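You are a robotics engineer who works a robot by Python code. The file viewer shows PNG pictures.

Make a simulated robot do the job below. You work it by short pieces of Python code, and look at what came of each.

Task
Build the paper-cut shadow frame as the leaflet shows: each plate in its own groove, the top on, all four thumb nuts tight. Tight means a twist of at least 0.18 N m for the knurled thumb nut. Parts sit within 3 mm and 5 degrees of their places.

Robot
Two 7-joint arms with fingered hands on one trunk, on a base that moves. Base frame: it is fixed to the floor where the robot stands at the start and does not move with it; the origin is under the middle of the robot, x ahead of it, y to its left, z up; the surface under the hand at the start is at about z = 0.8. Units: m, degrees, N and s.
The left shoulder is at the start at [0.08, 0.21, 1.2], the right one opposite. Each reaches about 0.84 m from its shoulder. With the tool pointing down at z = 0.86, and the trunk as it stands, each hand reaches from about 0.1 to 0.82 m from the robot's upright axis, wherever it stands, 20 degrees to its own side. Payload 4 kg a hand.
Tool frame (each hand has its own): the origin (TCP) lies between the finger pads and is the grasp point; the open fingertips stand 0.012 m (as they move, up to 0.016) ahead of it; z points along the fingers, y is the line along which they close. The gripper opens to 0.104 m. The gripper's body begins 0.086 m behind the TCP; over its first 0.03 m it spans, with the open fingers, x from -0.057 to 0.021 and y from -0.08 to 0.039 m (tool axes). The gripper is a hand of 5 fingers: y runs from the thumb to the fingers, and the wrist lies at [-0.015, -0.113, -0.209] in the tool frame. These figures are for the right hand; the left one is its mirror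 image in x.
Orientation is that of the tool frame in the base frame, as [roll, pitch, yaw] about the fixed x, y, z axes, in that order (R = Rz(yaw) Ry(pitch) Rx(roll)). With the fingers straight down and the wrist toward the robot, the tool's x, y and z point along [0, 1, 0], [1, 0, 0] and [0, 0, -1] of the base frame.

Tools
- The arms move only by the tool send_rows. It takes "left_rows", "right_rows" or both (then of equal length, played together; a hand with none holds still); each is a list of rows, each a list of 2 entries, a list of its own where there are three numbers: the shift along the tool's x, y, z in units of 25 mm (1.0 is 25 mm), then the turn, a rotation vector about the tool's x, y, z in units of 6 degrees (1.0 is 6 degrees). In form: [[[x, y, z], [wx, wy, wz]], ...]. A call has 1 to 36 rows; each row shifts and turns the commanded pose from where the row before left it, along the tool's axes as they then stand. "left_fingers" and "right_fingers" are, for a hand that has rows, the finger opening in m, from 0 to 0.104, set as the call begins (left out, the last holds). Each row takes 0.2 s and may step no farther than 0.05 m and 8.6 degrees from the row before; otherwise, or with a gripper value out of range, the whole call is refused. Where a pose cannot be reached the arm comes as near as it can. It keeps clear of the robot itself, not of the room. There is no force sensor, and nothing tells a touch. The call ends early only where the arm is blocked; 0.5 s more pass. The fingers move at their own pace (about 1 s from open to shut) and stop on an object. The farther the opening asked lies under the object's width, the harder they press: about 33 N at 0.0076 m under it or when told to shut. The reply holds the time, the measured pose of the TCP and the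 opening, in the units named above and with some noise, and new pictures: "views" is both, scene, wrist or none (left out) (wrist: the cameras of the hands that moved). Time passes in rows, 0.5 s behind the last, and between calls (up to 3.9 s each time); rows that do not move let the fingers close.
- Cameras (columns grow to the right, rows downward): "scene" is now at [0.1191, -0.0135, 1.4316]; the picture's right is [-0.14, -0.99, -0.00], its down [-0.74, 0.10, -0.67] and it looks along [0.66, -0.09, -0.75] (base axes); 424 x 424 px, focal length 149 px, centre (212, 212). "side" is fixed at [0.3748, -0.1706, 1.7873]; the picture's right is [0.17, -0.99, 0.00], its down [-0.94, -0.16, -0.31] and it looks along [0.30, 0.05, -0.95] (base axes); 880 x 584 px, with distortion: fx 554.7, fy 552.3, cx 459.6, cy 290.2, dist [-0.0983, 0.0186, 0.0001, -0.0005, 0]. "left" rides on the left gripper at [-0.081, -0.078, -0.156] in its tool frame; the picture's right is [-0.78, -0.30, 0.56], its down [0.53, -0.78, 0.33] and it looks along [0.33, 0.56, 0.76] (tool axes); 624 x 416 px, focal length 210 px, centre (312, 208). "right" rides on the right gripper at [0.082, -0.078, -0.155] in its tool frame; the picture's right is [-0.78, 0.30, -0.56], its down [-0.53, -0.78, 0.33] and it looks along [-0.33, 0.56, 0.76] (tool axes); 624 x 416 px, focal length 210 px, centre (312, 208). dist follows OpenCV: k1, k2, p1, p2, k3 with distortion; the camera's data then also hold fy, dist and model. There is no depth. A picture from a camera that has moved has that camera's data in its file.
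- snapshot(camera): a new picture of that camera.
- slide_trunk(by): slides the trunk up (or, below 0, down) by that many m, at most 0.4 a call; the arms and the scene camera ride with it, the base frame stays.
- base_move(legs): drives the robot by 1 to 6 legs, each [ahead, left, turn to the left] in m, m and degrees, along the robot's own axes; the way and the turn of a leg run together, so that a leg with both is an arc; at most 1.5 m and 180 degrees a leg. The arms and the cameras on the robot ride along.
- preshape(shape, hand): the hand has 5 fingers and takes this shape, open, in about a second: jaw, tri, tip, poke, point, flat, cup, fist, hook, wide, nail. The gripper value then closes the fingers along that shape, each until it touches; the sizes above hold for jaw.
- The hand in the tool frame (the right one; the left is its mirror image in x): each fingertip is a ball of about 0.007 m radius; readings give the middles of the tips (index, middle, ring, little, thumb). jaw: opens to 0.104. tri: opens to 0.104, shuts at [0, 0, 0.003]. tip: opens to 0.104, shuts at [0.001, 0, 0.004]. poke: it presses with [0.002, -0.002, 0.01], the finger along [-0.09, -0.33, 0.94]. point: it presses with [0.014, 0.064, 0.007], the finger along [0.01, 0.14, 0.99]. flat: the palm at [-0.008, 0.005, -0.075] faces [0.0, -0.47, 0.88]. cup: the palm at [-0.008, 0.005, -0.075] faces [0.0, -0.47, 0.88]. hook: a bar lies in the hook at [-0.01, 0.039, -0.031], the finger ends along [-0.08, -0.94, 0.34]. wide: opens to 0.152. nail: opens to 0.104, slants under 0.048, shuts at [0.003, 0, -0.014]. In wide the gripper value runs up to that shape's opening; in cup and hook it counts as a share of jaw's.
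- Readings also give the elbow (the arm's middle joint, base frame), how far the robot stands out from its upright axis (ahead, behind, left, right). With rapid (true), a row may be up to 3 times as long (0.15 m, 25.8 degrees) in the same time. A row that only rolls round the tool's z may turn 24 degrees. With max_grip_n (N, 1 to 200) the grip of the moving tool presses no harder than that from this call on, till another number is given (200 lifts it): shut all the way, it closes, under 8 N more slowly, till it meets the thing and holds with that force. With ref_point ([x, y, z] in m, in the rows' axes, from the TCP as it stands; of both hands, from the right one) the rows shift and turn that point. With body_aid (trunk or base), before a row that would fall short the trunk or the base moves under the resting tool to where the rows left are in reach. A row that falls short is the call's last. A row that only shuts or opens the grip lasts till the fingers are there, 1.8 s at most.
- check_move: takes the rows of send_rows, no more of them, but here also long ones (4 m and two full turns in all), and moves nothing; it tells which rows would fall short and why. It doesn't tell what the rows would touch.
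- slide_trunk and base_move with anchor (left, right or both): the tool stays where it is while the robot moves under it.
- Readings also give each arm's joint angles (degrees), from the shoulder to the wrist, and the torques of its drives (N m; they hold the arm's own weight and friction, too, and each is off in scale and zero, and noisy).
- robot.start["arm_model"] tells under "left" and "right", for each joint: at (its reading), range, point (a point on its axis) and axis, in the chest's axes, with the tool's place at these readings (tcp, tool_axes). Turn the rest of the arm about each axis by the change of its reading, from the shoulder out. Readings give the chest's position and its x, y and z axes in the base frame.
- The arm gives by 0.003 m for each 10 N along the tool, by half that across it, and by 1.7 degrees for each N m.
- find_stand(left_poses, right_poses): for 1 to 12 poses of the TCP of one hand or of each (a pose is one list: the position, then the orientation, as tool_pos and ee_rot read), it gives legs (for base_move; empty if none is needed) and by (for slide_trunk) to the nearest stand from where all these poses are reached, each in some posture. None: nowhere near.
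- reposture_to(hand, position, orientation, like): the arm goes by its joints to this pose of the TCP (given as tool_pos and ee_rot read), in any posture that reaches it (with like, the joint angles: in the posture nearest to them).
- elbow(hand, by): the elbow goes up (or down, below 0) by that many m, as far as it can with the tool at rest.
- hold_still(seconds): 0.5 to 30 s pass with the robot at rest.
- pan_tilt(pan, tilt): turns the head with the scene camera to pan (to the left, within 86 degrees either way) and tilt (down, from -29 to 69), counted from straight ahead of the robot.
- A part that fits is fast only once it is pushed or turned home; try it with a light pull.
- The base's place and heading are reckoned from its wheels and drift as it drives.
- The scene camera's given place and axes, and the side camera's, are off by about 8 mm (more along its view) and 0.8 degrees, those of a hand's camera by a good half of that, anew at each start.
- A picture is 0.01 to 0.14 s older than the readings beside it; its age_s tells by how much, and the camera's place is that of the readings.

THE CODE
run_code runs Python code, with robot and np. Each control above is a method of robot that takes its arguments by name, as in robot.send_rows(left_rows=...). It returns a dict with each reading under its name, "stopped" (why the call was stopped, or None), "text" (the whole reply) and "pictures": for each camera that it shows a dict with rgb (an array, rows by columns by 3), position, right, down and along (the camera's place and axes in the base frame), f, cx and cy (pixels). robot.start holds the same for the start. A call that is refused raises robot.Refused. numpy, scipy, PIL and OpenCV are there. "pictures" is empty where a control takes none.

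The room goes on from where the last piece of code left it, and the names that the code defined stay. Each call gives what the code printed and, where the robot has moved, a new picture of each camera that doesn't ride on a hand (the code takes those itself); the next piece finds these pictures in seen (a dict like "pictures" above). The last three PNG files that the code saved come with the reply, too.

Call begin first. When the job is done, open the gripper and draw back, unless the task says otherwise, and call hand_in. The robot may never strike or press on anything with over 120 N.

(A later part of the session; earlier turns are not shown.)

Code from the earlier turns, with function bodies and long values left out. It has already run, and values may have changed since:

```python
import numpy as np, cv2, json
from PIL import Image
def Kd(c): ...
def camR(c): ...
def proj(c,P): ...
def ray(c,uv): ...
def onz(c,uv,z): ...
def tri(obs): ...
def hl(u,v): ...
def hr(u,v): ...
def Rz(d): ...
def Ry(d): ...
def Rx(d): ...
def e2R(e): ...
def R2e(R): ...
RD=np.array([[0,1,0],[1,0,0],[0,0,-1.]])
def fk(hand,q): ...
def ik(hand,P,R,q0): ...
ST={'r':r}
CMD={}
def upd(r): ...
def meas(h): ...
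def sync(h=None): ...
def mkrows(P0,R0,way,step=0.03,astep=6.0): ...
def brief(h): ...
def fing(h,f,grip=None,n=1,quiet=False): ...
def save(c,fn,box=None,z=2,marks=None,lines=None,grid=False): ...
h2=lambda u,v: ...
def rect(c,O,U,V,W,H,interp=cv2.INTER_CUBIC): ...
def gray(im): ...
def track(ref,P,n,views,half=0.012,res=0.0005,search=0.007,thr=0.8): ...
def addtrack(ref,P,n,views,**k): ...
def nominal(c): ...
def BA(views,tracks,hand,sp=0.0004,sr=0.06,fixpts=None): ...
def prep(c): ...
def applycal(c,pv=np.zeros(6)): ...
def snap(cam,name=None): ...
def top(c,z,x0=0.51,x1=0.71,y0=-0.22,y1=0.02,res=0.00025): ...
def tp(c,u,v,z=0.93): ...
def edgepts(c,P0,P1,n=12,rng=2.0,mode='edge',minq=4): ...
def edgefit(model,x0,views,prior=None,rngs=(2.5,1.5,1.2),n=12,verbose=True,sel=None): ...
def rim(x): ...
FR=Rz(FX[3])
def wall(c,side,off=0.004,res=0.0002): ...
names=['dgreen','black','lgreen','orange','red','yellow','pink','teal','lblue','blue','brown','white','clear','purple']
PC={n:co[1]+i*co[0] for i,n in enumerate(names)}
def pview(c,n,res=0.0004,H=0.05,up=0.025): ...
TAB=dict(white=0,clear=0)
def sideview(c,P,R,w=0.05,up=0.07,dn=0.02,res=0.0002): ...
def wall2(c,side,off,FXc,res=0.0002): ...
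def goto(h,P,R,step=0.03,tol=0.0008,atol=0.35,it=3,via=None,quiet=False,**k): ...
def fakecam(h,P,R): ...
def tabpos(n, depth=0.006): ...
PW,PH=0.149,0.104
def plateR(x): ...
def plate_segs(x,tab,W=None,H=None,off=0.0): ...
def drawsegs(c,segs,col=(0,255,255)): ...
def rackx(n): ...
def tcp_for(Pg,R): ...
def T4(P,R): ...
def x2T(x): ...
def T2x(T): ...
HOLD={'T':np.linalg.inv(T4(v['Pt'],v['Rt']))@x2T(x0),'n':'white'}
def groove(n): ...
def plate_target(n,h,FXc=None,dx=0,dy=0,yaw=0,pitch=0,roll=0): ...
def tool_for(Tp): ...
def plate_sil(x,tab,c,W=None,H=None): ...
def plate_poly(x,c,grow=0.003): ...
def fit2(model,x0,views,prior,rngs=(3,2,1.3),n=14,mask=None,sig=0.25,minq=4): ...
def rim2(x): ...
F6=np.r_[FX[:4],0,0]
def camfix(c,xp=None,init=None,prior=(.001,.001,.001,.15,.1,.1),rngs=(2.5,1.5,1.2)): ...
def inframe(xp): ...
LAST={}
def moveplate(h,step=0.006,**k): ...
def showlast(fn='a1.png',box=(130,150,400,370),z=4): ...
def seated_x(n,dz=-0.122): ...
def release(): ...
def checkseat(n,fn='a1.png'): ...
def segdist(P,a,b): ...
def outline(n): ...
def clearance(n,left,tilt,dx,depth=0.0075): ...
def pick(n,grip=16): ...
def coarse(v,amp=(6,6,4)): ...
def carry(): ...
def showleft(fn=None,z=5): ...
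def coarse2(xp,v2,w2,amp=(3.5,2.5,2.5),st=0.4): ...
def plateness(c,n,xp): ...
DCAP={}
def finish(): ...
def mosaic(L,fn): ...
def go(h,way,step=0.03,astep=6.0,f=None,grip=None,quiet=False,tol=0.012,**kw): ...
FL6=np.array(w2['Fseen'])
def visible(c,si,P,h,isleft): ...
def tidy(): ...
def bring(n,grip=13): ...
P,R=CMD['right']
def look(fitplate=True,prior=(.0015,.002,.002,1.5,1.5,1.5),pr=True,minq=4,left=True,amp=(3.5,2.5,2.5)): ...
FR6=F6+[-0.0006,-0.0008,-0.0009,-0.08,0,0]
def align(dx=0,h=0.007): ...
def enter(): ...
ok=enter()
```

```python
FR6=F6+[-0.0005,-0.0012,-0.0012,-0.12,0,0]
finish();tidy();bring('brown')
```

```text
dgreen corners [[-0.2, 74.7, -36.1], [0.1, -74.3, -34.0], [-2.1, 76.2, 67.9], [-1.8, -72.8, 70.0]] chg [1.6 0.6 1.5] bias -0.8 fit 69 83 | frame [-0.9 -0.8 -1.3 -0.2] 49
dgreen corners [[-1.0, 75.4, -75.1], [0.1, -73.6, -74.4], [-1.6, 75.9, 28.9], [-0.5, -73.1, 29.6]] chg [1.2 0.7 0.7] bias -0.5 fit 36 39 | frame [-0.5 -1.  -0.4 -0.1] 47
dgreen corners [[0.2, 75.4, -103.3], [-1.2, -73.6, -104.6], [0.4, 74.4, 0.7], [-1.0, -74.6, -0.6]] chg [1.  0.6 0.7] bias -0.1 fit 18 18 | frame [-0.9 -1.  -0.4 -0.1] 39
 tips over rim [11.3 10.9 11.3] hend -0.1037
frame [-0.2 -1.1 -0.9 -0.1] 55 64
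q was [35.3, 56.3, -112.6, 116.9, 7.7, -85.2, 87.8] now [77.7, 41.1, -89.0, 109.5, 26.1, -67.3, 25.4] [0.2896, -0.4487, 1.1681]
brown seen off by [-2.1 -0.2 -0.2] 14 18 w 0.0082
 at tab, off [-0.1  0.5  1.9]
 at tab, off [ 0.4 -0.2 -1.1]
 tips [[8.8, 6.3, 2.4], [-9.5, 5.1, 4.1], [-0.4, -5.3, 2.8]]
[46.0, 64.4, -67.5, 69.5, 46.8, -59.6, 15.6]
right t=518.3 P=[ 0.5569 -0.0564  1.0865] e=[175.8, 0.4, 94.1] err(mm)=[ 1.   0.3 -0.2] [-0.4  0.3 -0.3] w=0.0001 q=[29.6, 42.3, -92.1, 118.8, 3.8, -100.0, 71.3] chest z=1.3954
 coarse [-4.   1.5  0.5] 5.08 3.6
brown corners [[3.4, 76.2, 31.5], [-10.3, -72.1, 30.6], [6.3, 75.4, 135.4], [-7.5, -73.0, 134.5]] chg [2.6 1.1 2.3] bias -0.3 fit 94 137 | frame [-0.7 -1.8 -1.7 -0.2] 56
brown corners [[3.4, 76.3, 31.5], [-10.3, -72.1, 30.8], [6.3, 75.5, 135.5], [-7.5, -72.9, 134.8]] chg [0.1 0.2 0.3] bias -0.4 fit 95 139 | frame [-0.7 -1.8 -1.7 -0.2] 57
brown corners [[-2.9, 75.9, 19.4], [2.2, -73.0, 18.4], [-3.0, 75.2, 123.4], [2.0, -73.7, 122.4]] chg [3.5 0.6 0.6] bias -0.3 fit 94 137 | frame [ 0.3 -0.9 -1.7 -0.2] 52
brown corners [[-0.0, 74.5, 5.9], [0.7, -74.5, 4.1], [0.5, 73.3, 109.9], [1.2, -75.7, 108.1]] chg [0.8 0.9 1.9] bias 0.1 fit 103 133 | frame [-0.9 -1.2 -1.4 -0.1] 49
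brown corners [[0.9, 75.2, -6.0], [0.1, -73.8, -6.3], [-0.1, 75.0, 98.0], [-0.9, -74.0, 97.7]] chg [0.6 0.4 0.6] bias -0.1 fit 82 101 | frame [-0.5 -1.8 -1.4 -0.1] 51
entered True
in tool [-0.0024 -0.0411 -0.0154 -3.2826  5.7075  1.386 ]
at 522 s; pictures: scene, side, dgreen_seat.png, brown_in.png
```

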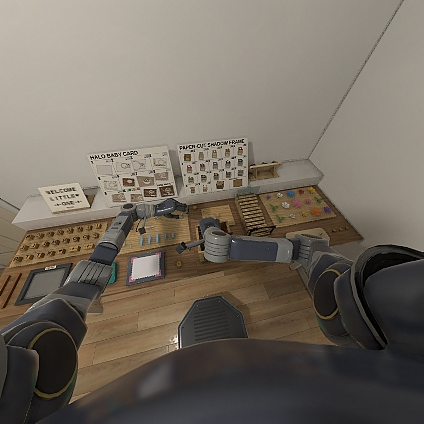

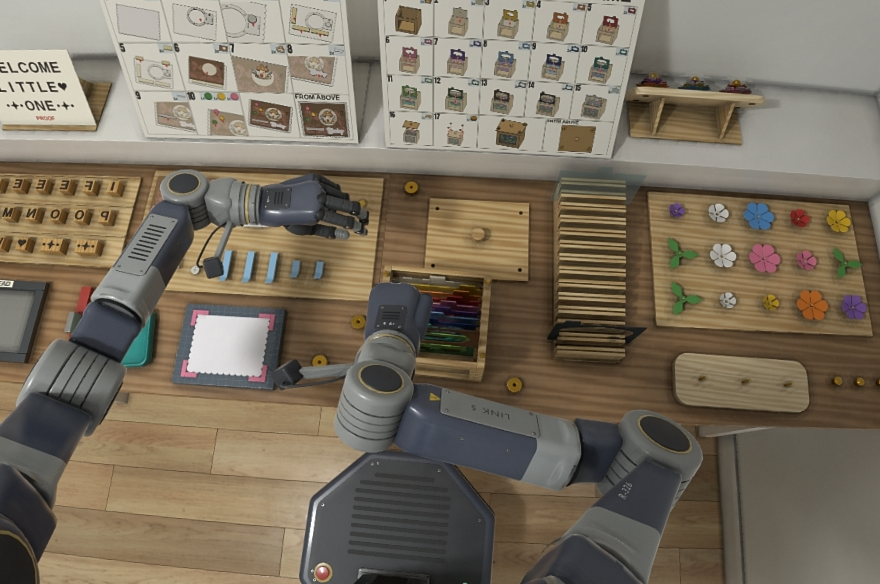

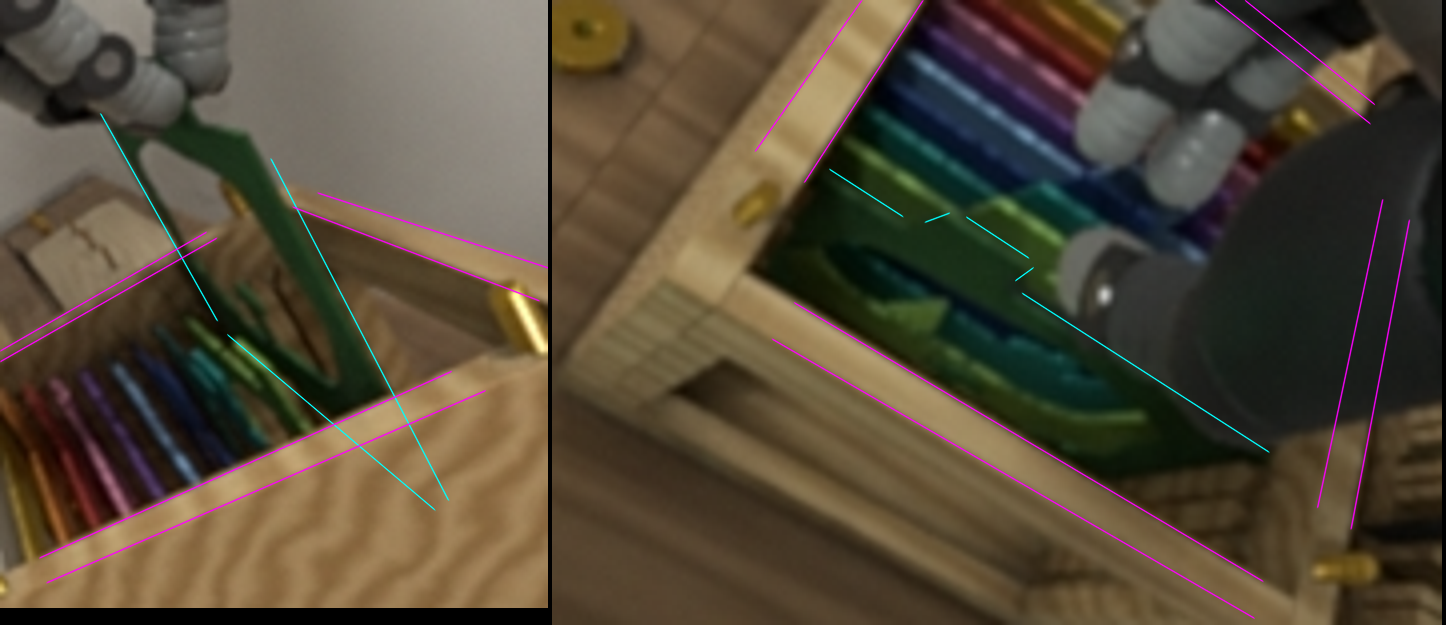

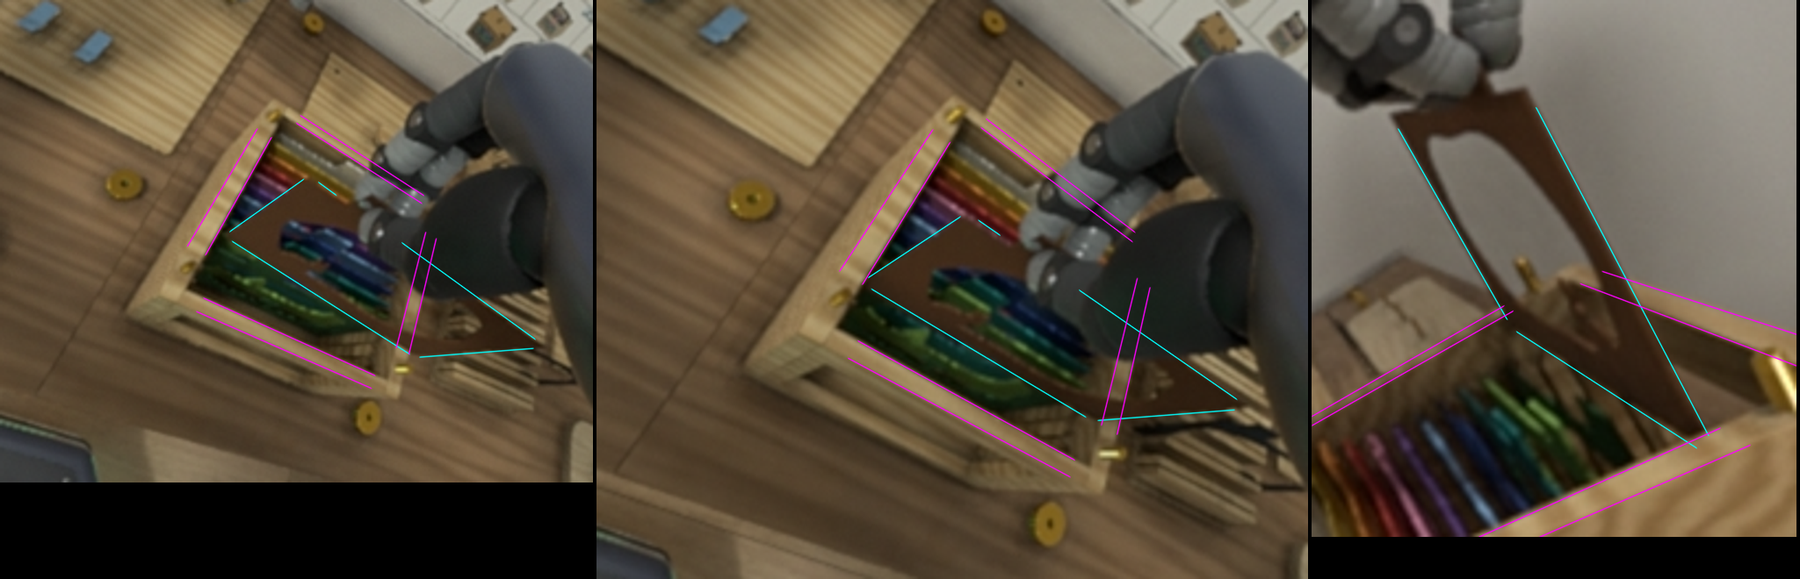

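```python
finish();tidy();bring('black')
```

```text
brown corners [[-0.0, 74.5, -35.0], [0.3, -74.5, -35.3], [0.3, 74.2, 69.0], [0.6, -74.8, 68.7]] chg [0.8 0.4 0.3] bias -0.1 fit 58 80 | frame [-0.7 -1.5 -1.3 -0.1] 47
brown corners [[0.0, 76.2, -76.4], [-1.1, -72.8, -76.5], [-0.2, 76.1, 27.6], [-1.4, -72.9, 27.5]] chg [1.3 0.7 1.1] bias 0.4 fit 27 27 | frame [-0.4 -1.8 -1.1 -0.1] 36
brown corners [[0.6, 75.6, -103.4], [-3.4, -73.3, -105.4], [0.9, 74.2, 0.6], [-3.2, -74.8, -1.4]] chg [2.8 1.5 2.2] bias -0.4 fit 10 10 | frame [ 0.1 -1.3 -1.5 -0.1] 32
 tips over rim [12.6 11.9 11.9] hend -0.1038
frame [-0.5 -1.1 -0.7  0. ] 59 64
q was [37.2, 39.3, -106.4, 116.4, -3.9, -91.8, 73.7] now [78.1, 40.2, -89.0, 109.7, 25.3, -67.3, 25.0] [0.287, -0.4466, 1.165]
black seen off by [ 0.6 -0.4  0.1] 18 18 w 0.0082
 at tab, off [ 0.2  0.6 -0.7]
 tips [[9.0, 4.8, 2.7], [-9.2, 6.5, 4.6], [0.3, -6.2, 2.2]]
[91.3, 49.9, -94.9, 115.0, 36.7, -63.0, 21.5]
right t=545.7 P=[ 0.547  -0.0486  1.0877] e=[175.5, 0.1, 94.7] err(mm)=[ 1.9 -1.3  0.6] [-0.1 -0.   0.3] w=0.0 q=[27.3, 37.5, -90.3, 119.3, -0.8, -101.6, 68.6] chest z=1.395
 coarse [-1.   1.   1.5] 6.16 4.12
black corners [[-0.9, 77.8, 34.2], [-2.8, -71.1, 31.7], [0.9, 76.1, 138.2], [-1.0, -72.9, 135.7]] chg [0.2 0.8 1.4] bias -1.1 fit 109 130 | frame [ 0.2 -1.4 -1.2 -0.2] 55
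black corners [[-0.9, 77.9, 34.2], [-2.8, -71.1, 31.6], [1.0, 76.1, 138.2], [-1.0, -72.9, 135.6]] chg [0.1 0.1 0.1] bias -1.0 fit 110 132 | frame [ 0.2 -1.5 -1.2 -0.1] 56
black corners [[-0.5, 78.0, 19.2], [-0.5, -71.0, 17.3], [-1.6, 76.7, 123.2], [-1.6, -72.3, 121.3]] chg [0.9 1.3 1. ] bias -0.5 fit 101 126 | frame [-0.3 -1.7 -1.2 -0.1] 49
black corners [[-0.3, 73.6, 7.2], [-0.3, -75.4, 5.7], [1.4, 72.5, 111.2], [1.4, -76.5, 109.7]] chg [0.8 1.  1.4] bias -0.3 fit 76 110 | frame [-0.4 -1.  -1.4 -0.1] 48
black corners [[0.8, 75.3, 7.2], [0.7, -73.7, 6.9], [-0.5, 75.1, 111.2], [-0.5, -73.9, 110.9]] chg [0.8 1.  0.4] bias -0.5 fit 95 121 | frame [-0.  -1.9 -1.4 -0.1] 51
black corners [[1.0, 73.3, 7.4], [-0.5, -75.7, 7.7], [1.4, 73.5, 111.4], [-0.2, -75.5, 111.7]] chg [1.5 0.7 0.1] bias -0.5 fit 92 115 | frame [-0.4 -2.2 -1.5 -0.1] 48
black corners [[-0.8, 73.9, 7.9], [-1.4, -75.1, 7.5], [-0.3, 73.7, 111.9], [-0.8, -75.3, 111.5]] chg [0.5 0.1 0.6] bias -2.3 fit 86 122 | frame [ 0.5 -1.  -1.3 -0.1] 49
black corners [[1.0, 75.3, -6.5], [1.1, -73.7, -2.4], [-2.1, 78.1, 97.5], [-2.0, -70.8, 101.5]] chg [2.  2.3 4.3] bias -1.0 fit 72 91 | frame [ 0.  -1.7 -1.1 -0.1] 50
entered False
in tool [-0.0034 -0.0503 -0.0103 -1.6143  3.9173  0.8686]
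at 552 s; pictures: scene, side, brown_seat.png, black_in.png
```

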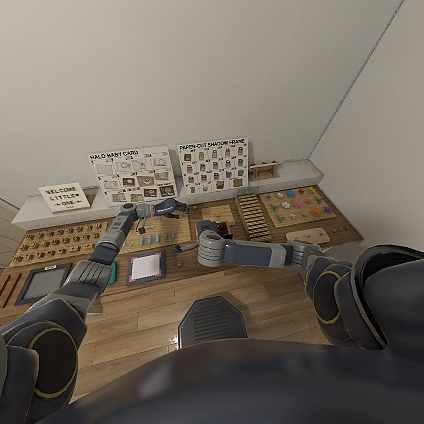

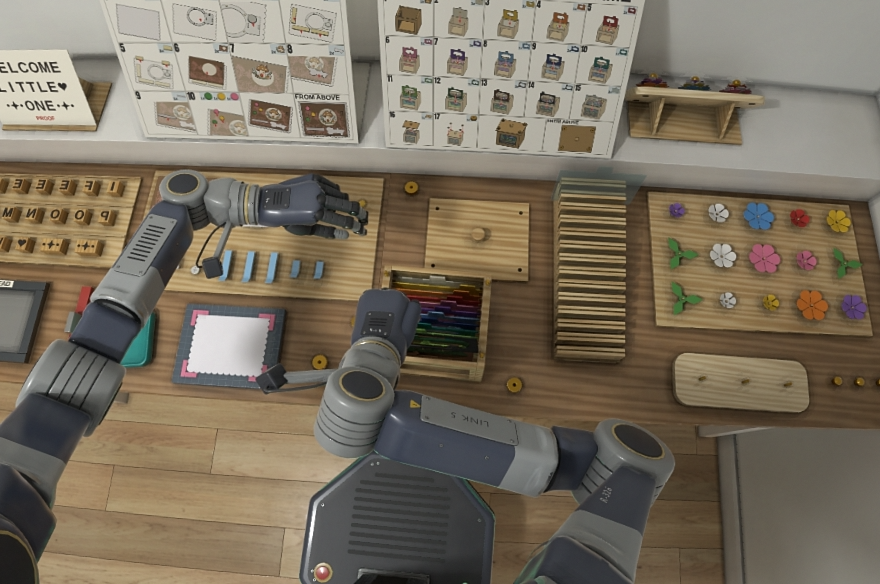

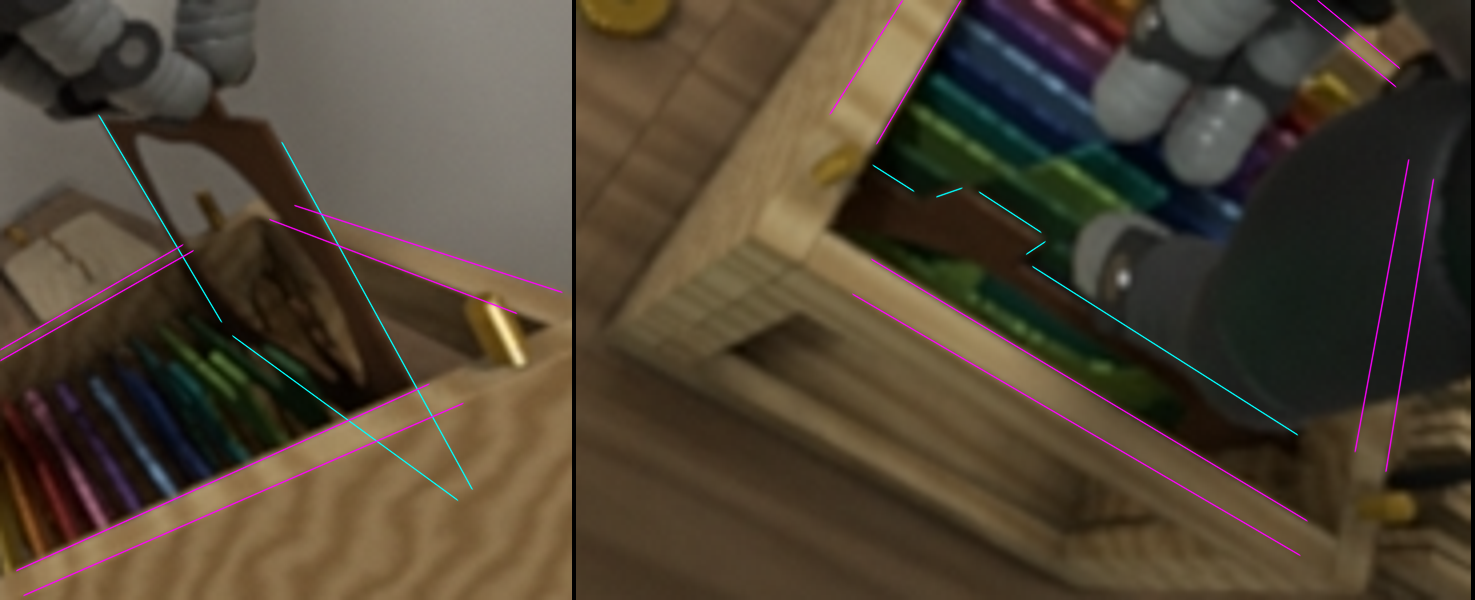

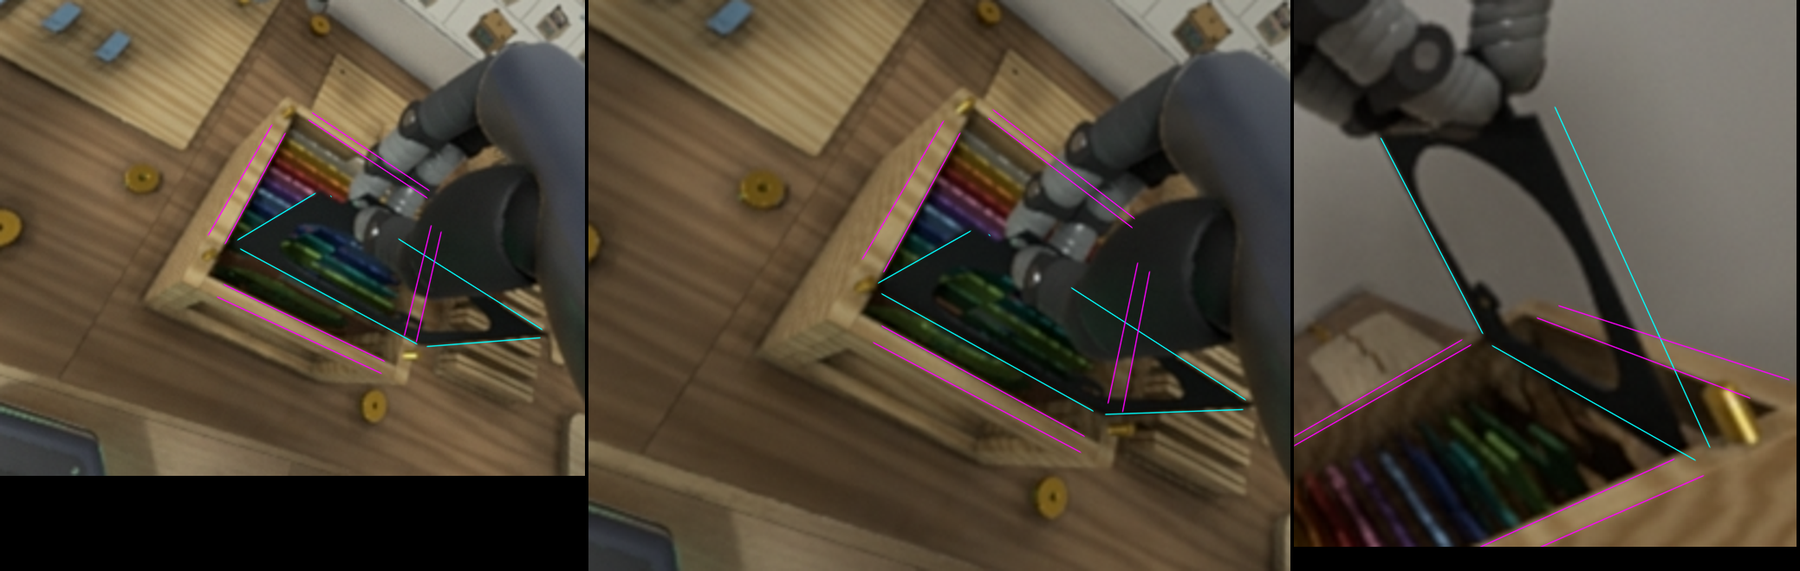

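```python
def intool(): return T2x(T4(np.zeros(3),RD)@HOLD['T'])
def settool(x): HOLD['T']=np.linalg.inv(T4(np.zeros(3),RD))@x2T(np.array(x,float))
settool([-0.0015,-0.050,-0.0145,-1.6,5.5,1.5]);look();look();print(intool());mosaic([showlast(None,z=3.5),showleft(z=5)],'bk2.png')
mosaic([save((LAST['vc']['rgb']*4).astype(np.uint8),None,(200,180,430,370),z=3),save((LAST['wc']['rgb']*4).astype(np.uint8),None,(380,40,580,220),z=3)],'bk3.png')
```

```text
black corners [[3.7, 72.4, -11.0], [1.1, -76.4, -2.9], [0.8, 78.1, 92.8], [-1.9, -70.6, 100.9]] chg [3.2 4.2 4.4] bias -1.4 fit 77 101 | frame [-0.  -1.7 -1.1 -0.1] 50
black corners [[3.7, 72.4, -11.0], [1.1, -76.3, -3.0], [0.7, 78.1, 92.8], [-1.9, -70.7, 100.8]] chg [0.1 0.1 0.1] bias -1.0 fit 76 102 | frame [-0.  -1.7 -1.1 -0.1] 49
[-0.0022 -0.0502 -0.013  -2.631   3.9569 -0.7464]
at 552 s; pictures: bk2.png, bk3.png
```

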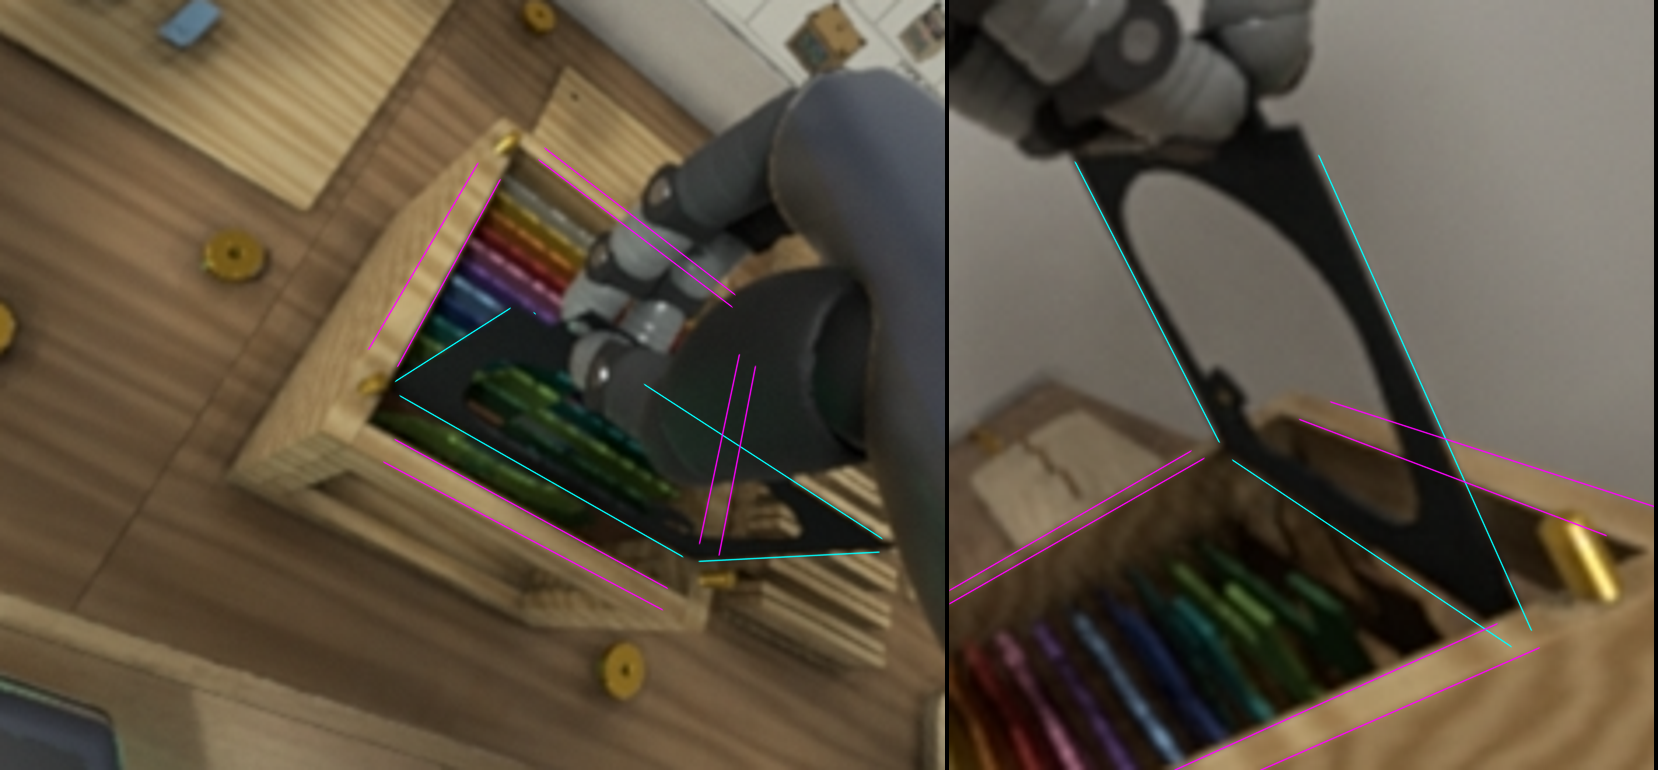

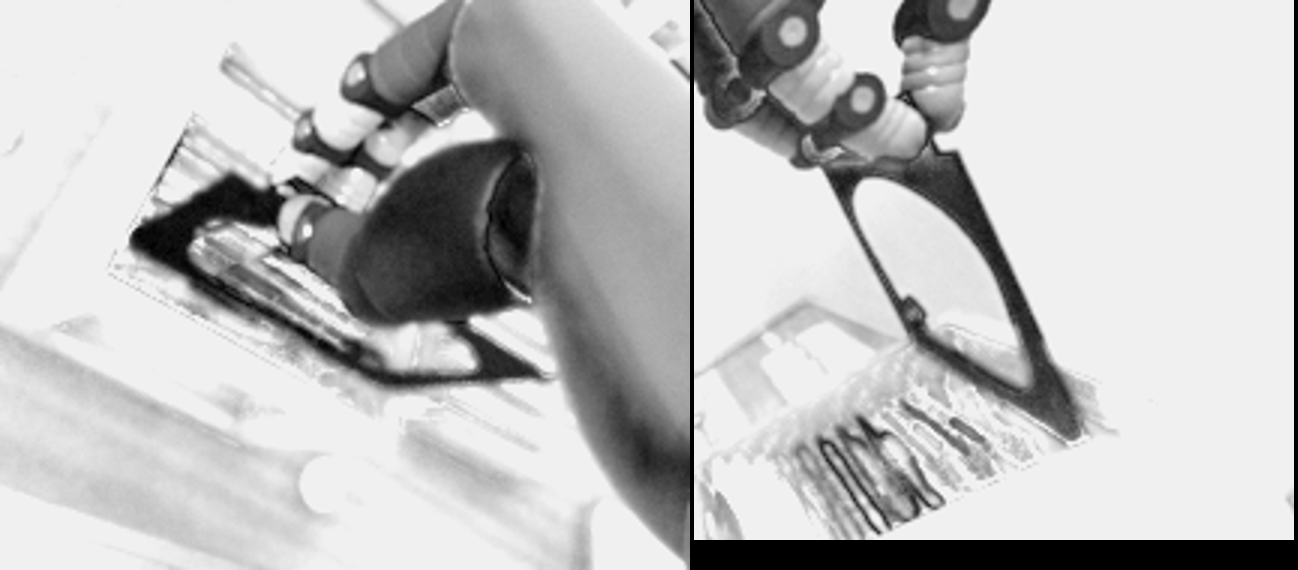

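```python
P,R=CMD['right'];go('right',[(P+[0,0,0.024],R,0.005)])
settool([-0.0015,-0.050,-0.0145,-1.6,5.5,2.0]);look(amp=(3.5,2.5,3.5));look();print(intool())
def enter2():
    for i in range(4):
        moveplate(0.010,dy=0.002,roll=3.5);look();Q=LAST['Q']
        if abs(Q[1,1]+72.4)<1.0 and abs(Q[:2,0]).max()<2: break
    else: raise RuntimeError('not aligned')
    moveplate(0.0005,dy=0.002,roll=3.5,step=0.003);look();Q=LAST['Q']
    assert Q[1,2]<-2.2 and Q[0,2]>1.5,'corner'
    for i in range(3):
        moveplate(0.0,dy=-0.0002,roll=3.5,step=0.003);look();Q=LAST['Q']
        if Q[0,1]<75.0: break
    moveplate(-0.009,dy=-0.0001,roll=0,step=0.003);look();Q=LAST['Q']
    return Q[:2,2].max()<-5 and abs(Q[0,2]-Q[1,2])<3.5
ok=enter2();print(ok);mosaic([showlast(None,z=3.5),showleft(z=5)],'bk2.png')
```

```text
right t=553.1 P=[ 0.5461 -0.0481  1.068 ] e=[174.5, 2.7, 95.9] err(mm)=[ 2.  -1.7 -0.9] [-0.  -0.1 -0.2] w=0.0 q=[29.0, 37.2, -95.7, 117.1, -3.9, -99.1, 69.3] chest z=1.3967
black corners [[1.7, 70.9, 15.2], [-4.0, -77.9, 21.2], [3.3, 75.0, 119.1], [-2.5, -73.8, 125.1]] chg [6.4 3.8 5. ] bias -2.0 fit 109 127 | frame [-0.1 -1.6 -1.5 -0.1] 50
black corners [[1.5, 69.8, 13.5], [-4.1, -78.9, 21.8], [3.3, 75.5, 117.4], [-2.2, -73.2, 125.6]] chg [0.3 1.2 1.7] bias -1.7 fit 114 140 | frame [-0.1 -1.7 -1.5 -0.1] 47
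[-0.0028 -0.0501 -0.0123 -3.835   6.5991 -0.8405]
black corners [[-2.0, 77.2, 14.7], [-0.6, -71.3, 2.5], [-1.7, 68.6, 118.3], [-0.4, -79.9, 106.1]] chg [0.7 1.2 1.6] bias -1.3 fit 116 134 | frame [-0.3 -2.  -1.4 -0.1] 45
black corners [[2.1, 77.7, 15.3], [2.3, -70.9, 4.1], [1.4, 69.9, 119.0], [1.6, -78.7, 107.9]] chg [0.4 0.8 1.4] bias -0.8 fit 112 136 | frame [ 0.1 -1.3 -1.2 -0.1] 44
black corners [[0.2, 76.5, 15.4], [0.3, -72.2, 6.2], [-0.0, 70.1, 119.2], [0.1, -78.6, 110.0]] chg [0.2 0.4 0.3] bias -1.0 fit 104 140 | frame [-0.6 -0.9 -1.7 -0.1] 46
black corners [[-0.1, 76.8, 3.3], [-0.0, -72.0, -5.3], [-0.2, 70.7, 107.1], [-0.1, -78.0, 98.5]] chg [0.3 0.3 1.7] bias -1.7 fit 89 107 | frame [-0.6 -2.2 -1.4 -0.1] 45
black corners [[-4.6, 74.5, 5.8], [0.7, -74.0, -4.2], [-4.2, 67.6, 109.6], [1.0, -81.0, 99.6]] chg [2.9 1.3 1.3] bias -0.1 fit 81 104 | frame [ 0.1 -1.2 -1.3 -0.1] 45
black corners [[2.6, 73.6, -11.5], [1.1, -75.4, -9.2], [2.4, 75.2, 92.5], [0.9, -73.8, 94.8]] chg [0.9 2.  2.5] bias -1.0 fit 85 103 | frame [-0.7 -1.2 -1.5 -0.1] 49
True
at 559 s; pictures: scene, side, bk2.png
```

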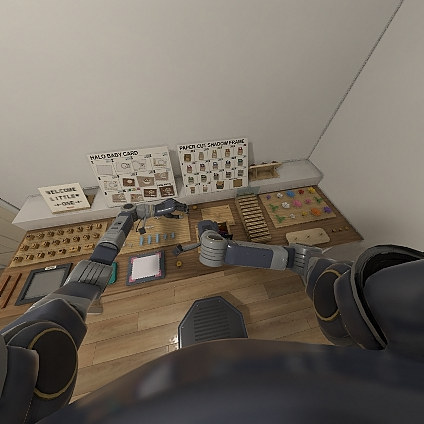

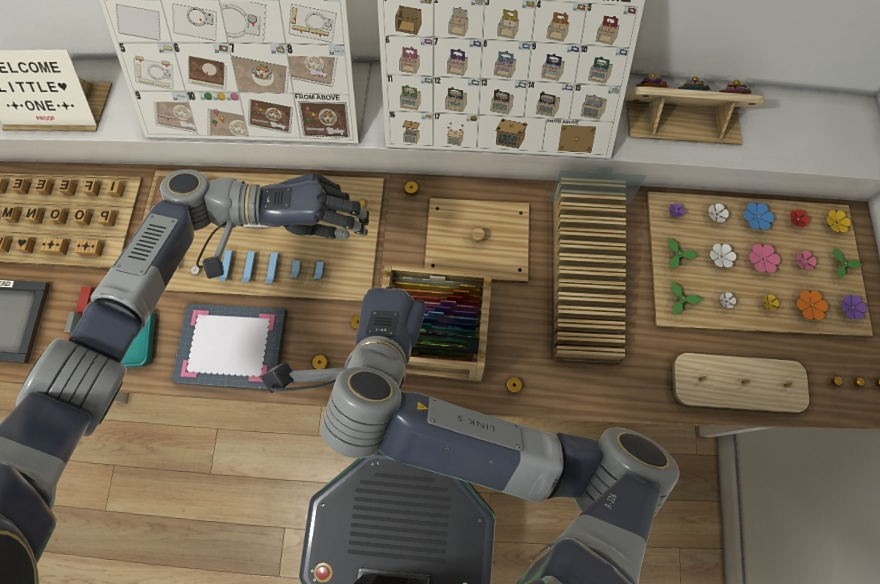

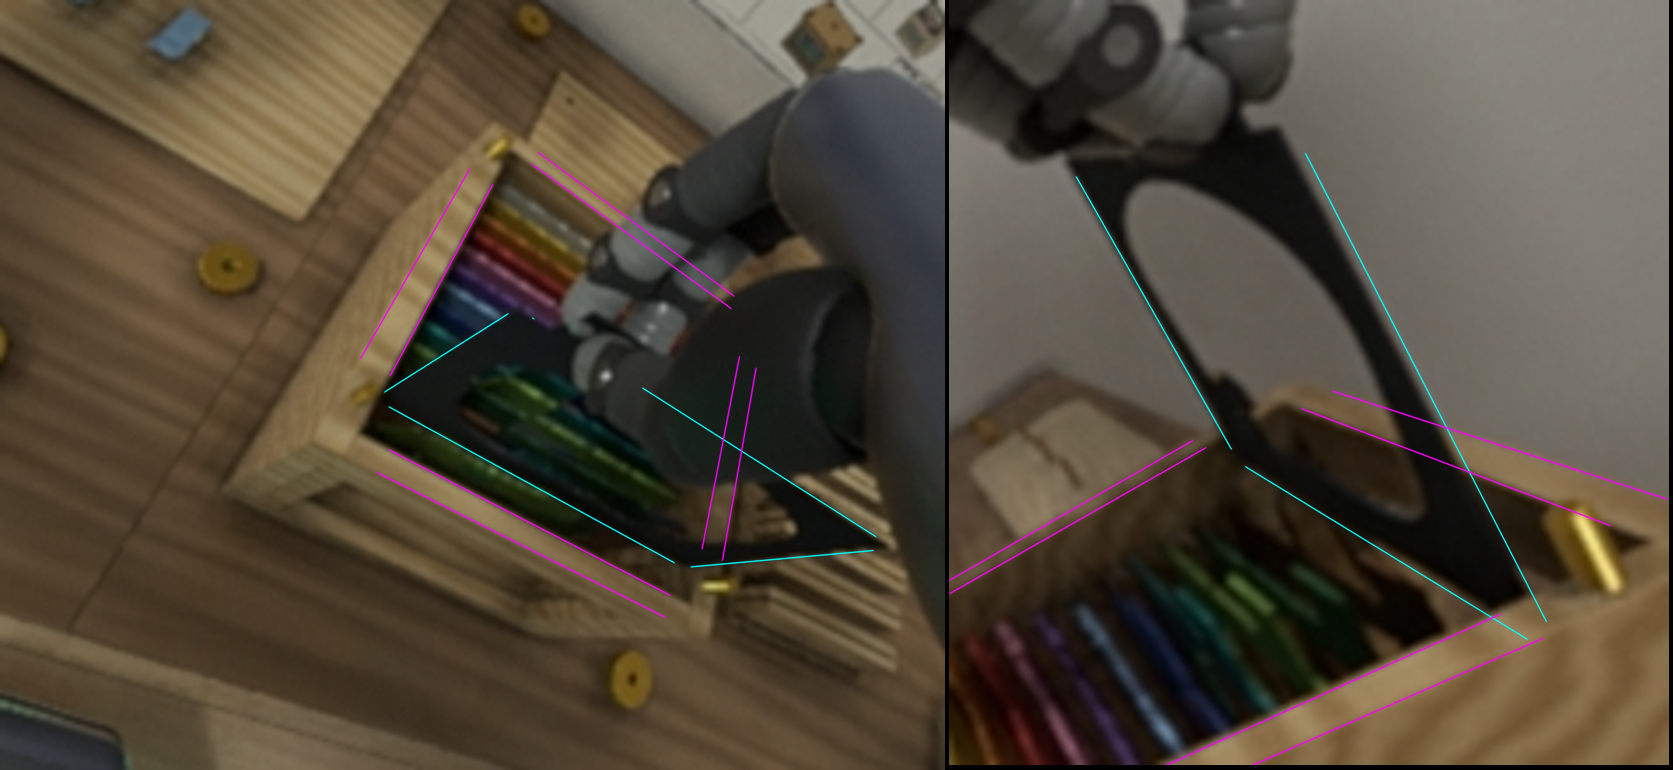

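```python
moveplate(-0.011,step=0.003);look()
w2=LAST['w'];v2=LAST['v']
STUD=[np.array([a*0.06,b*0.082,0]) for a,b in[(1,1),(1,-1),(-1,1),(-1,-1)]]
fw=lambda p_:F6[:3]+FR@np.array(p_,float)
ex=[(fw(s),fw(s+[0,0,0.016])) for s in STUD]
for n in('brown','dgreen','lgreen'): ex+=plate_segs(seated_x(n),TAB[n])[:5]
ex+=[(fw([groove(n),-0.069,-0.025]),fw([groove(n),-0.069,-0.06])) for n in('black','clear')]
S=plate_sil(LAST['xp'],TAB['black'],w2)
save(w2,'bk2.png',(410,60,560,220),z=8,lines=drawsegs(w2,S[2:])+drawsegs(w2,rim2(F6),(255,0,255))+drawsegs(w2,ex,(255,255,0)))
save(v2,'bk3.png',(220,200,400,340),z=7,lines=drawsegs(v2,plate_sil(LAST['xp'],TAB['black'],v2))+drawsegs(v2,rim2(F6),(255,0,255))+drawsegs(v2,ex[:4]+ex[-2:],(255,255,0)))
```

```text
black corners [[0.2, 73.9, -10.7], [-0.2, -75.1, -11.9], [-0.0, 73.1, 93.3], [-0.4, -75.9, 92.1]] chg [0.7 0.6 0.9] bias -0.9 fit 89 108 | frame [-0.4 -1.3 -1.5 -0.1] 51
at 560 s; pictures: scene, side, bk2.png, bk3.png
```

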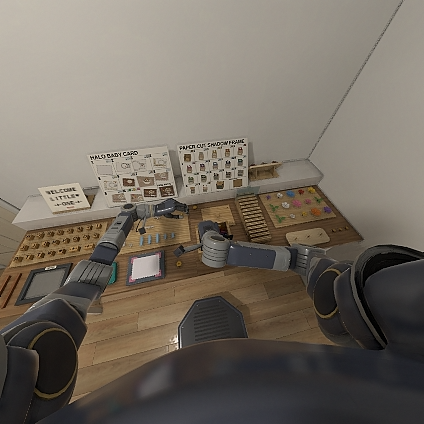

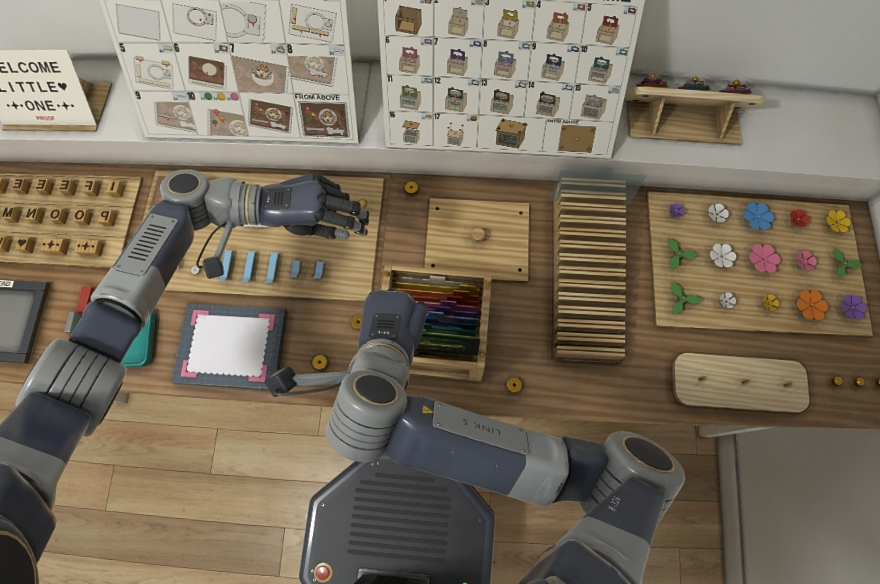

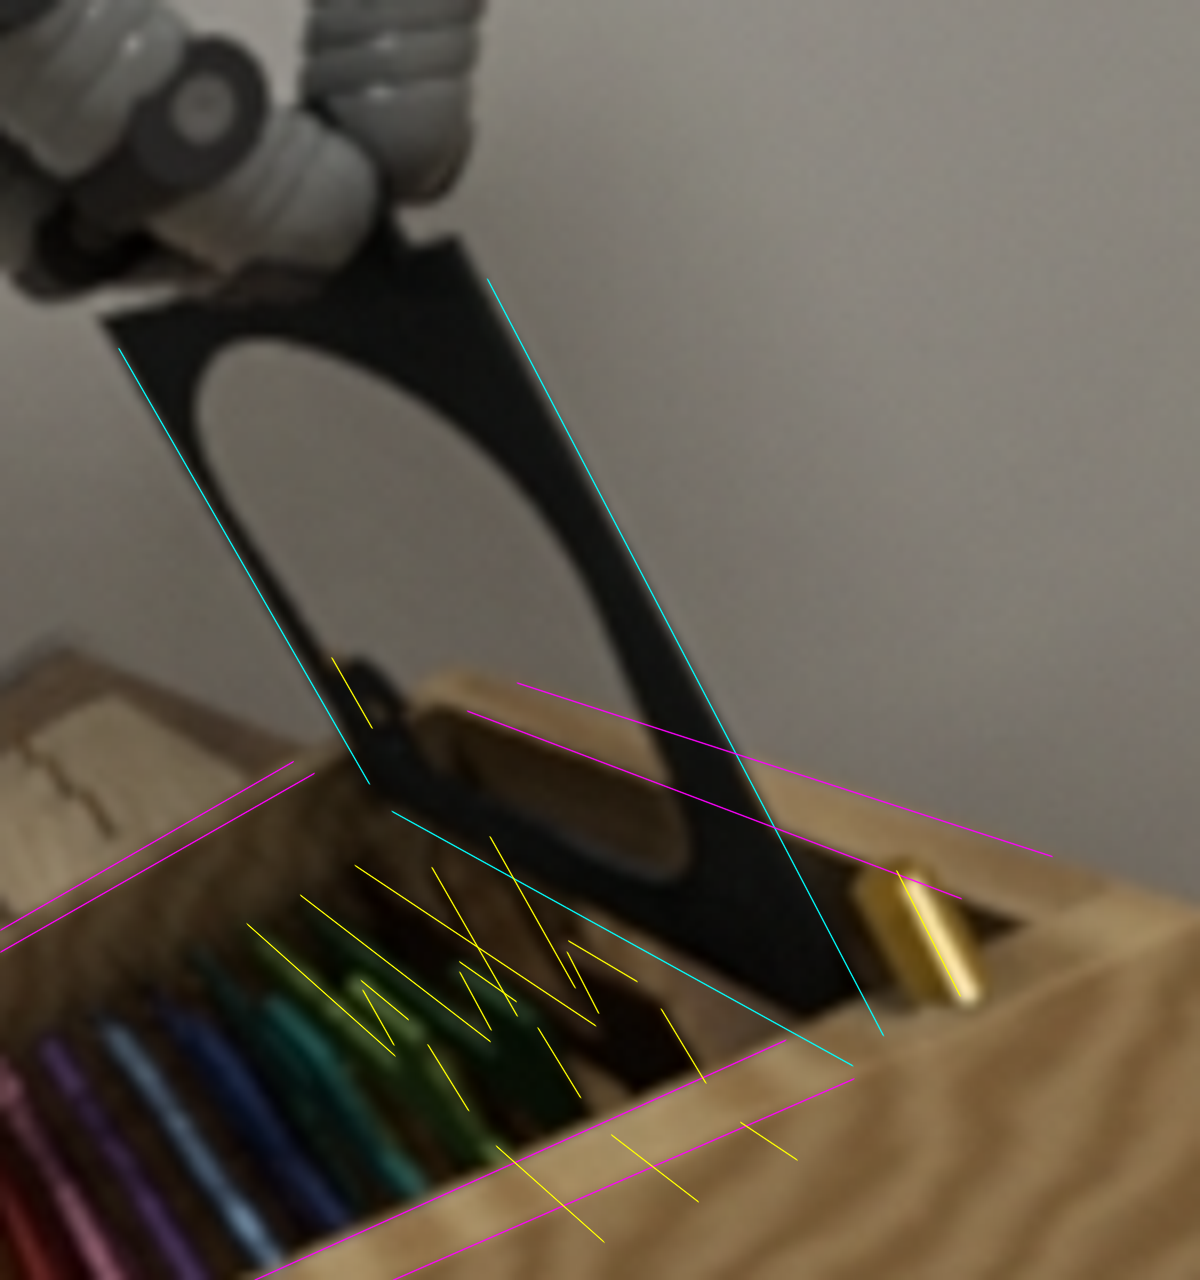

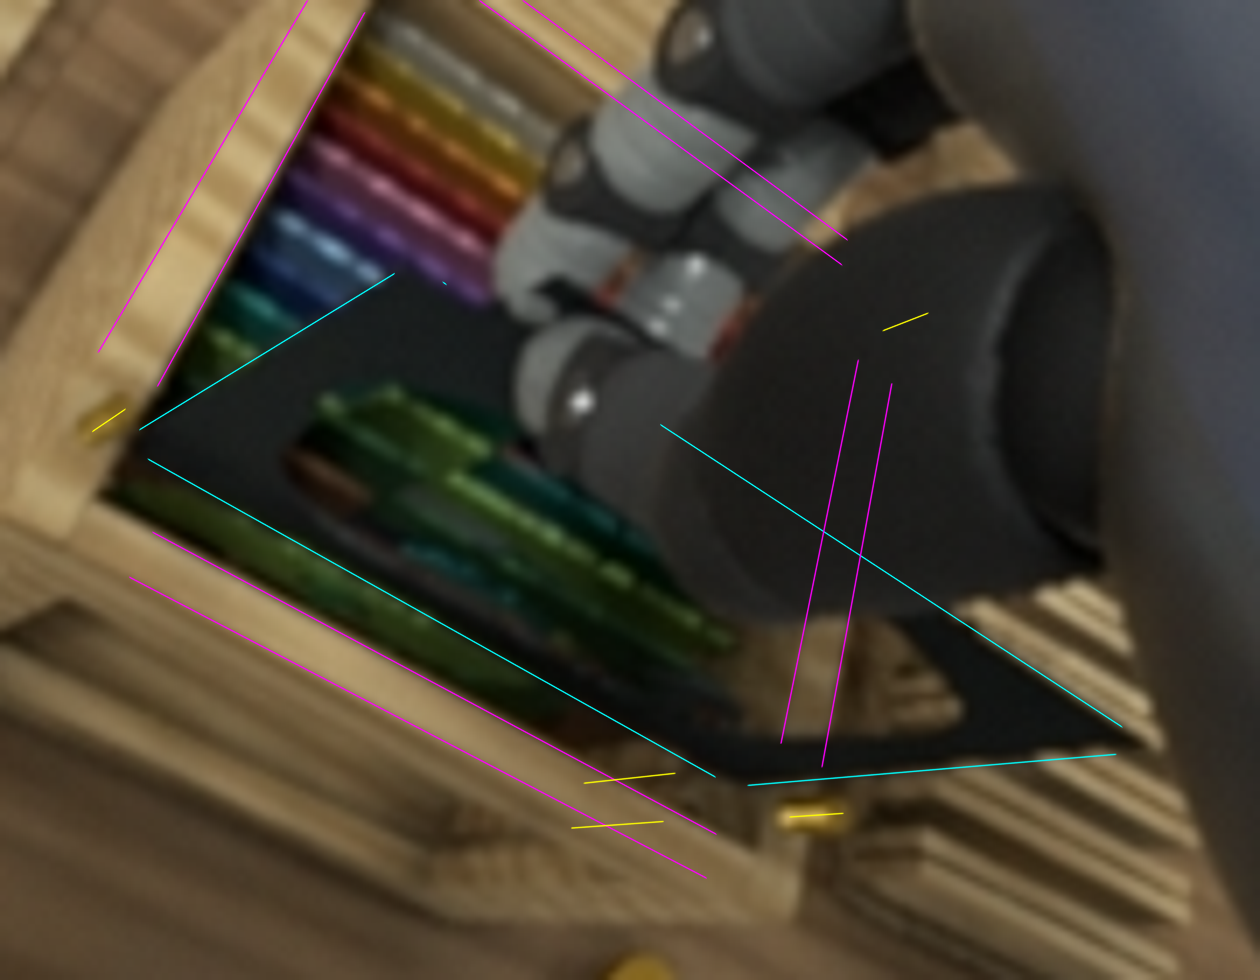

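```python
finish();tidy()
A=pick('clear',13);Image.fromarray(A).save('cl0.png');print(ST['r']['right_joint angles'])
```

```text
black corners [[1.0, 75.1, -32.6], [-0.5, -73.9, -33.9], [2.0, 74.2, 71.4], [0.5, -74.7, 70.1]] chg [1.3 1.1 1.1] bias -0.9 fit 50 57 | frame [-1.1 -1.6 -1.8 -0.1] 50
black corners [[-0.5, 77.9, -72.7], [-1.6, -71.1, -74.7], [0.4, 76.5, 31.3], [-0.7, -72.5, 29.2]] chg [1.1 3.  1.9] bias 0.1 fit 38 38 | frame [-1.2 -2.3 -1.1 -0.1] 36
black corners [[0.8, 76.4, -99.9], [-1.6, -72.5, -102.8], [0.7, 74.4, 4.1], [-1.6, -74.5, 1.2]] chg [1.9 1.4 1.3] bias 0.1 fit 2 3 | frame [-0.4 -1.1 -0.7 -0.1] 32
 tips over rim [12.5 12.7 13.3] hend -0.1028
frame [ 0.1 -1.  -0.7  0. ] 50 64
q was [37.9, 33.3, -106.2, 116.6, -9.4, -92.4, 71.4] now [77.9, 40.3, -89.1, 109.7, 24.9, -67.3, 25.4] [0.288, -0.4467, 1.1676]
clear seen off by [2.3 0.4 0.2] 10 12 w 0.0093
 at tab, off [-1.3 -0.4 -1.6]
 at tab, off [ 0.  -0.4  0.2]
 tips [[7.5, 6.3, 3.6], [-8.2, 5.7, 4.0], [0.5, -6.1, 1.2]]
[40.0, 70.9, -64.6, 50.2, 57.3, -54.0, 2.8]
at 582 s; pictures: scene, side, black_seat.png, cl0.png
```

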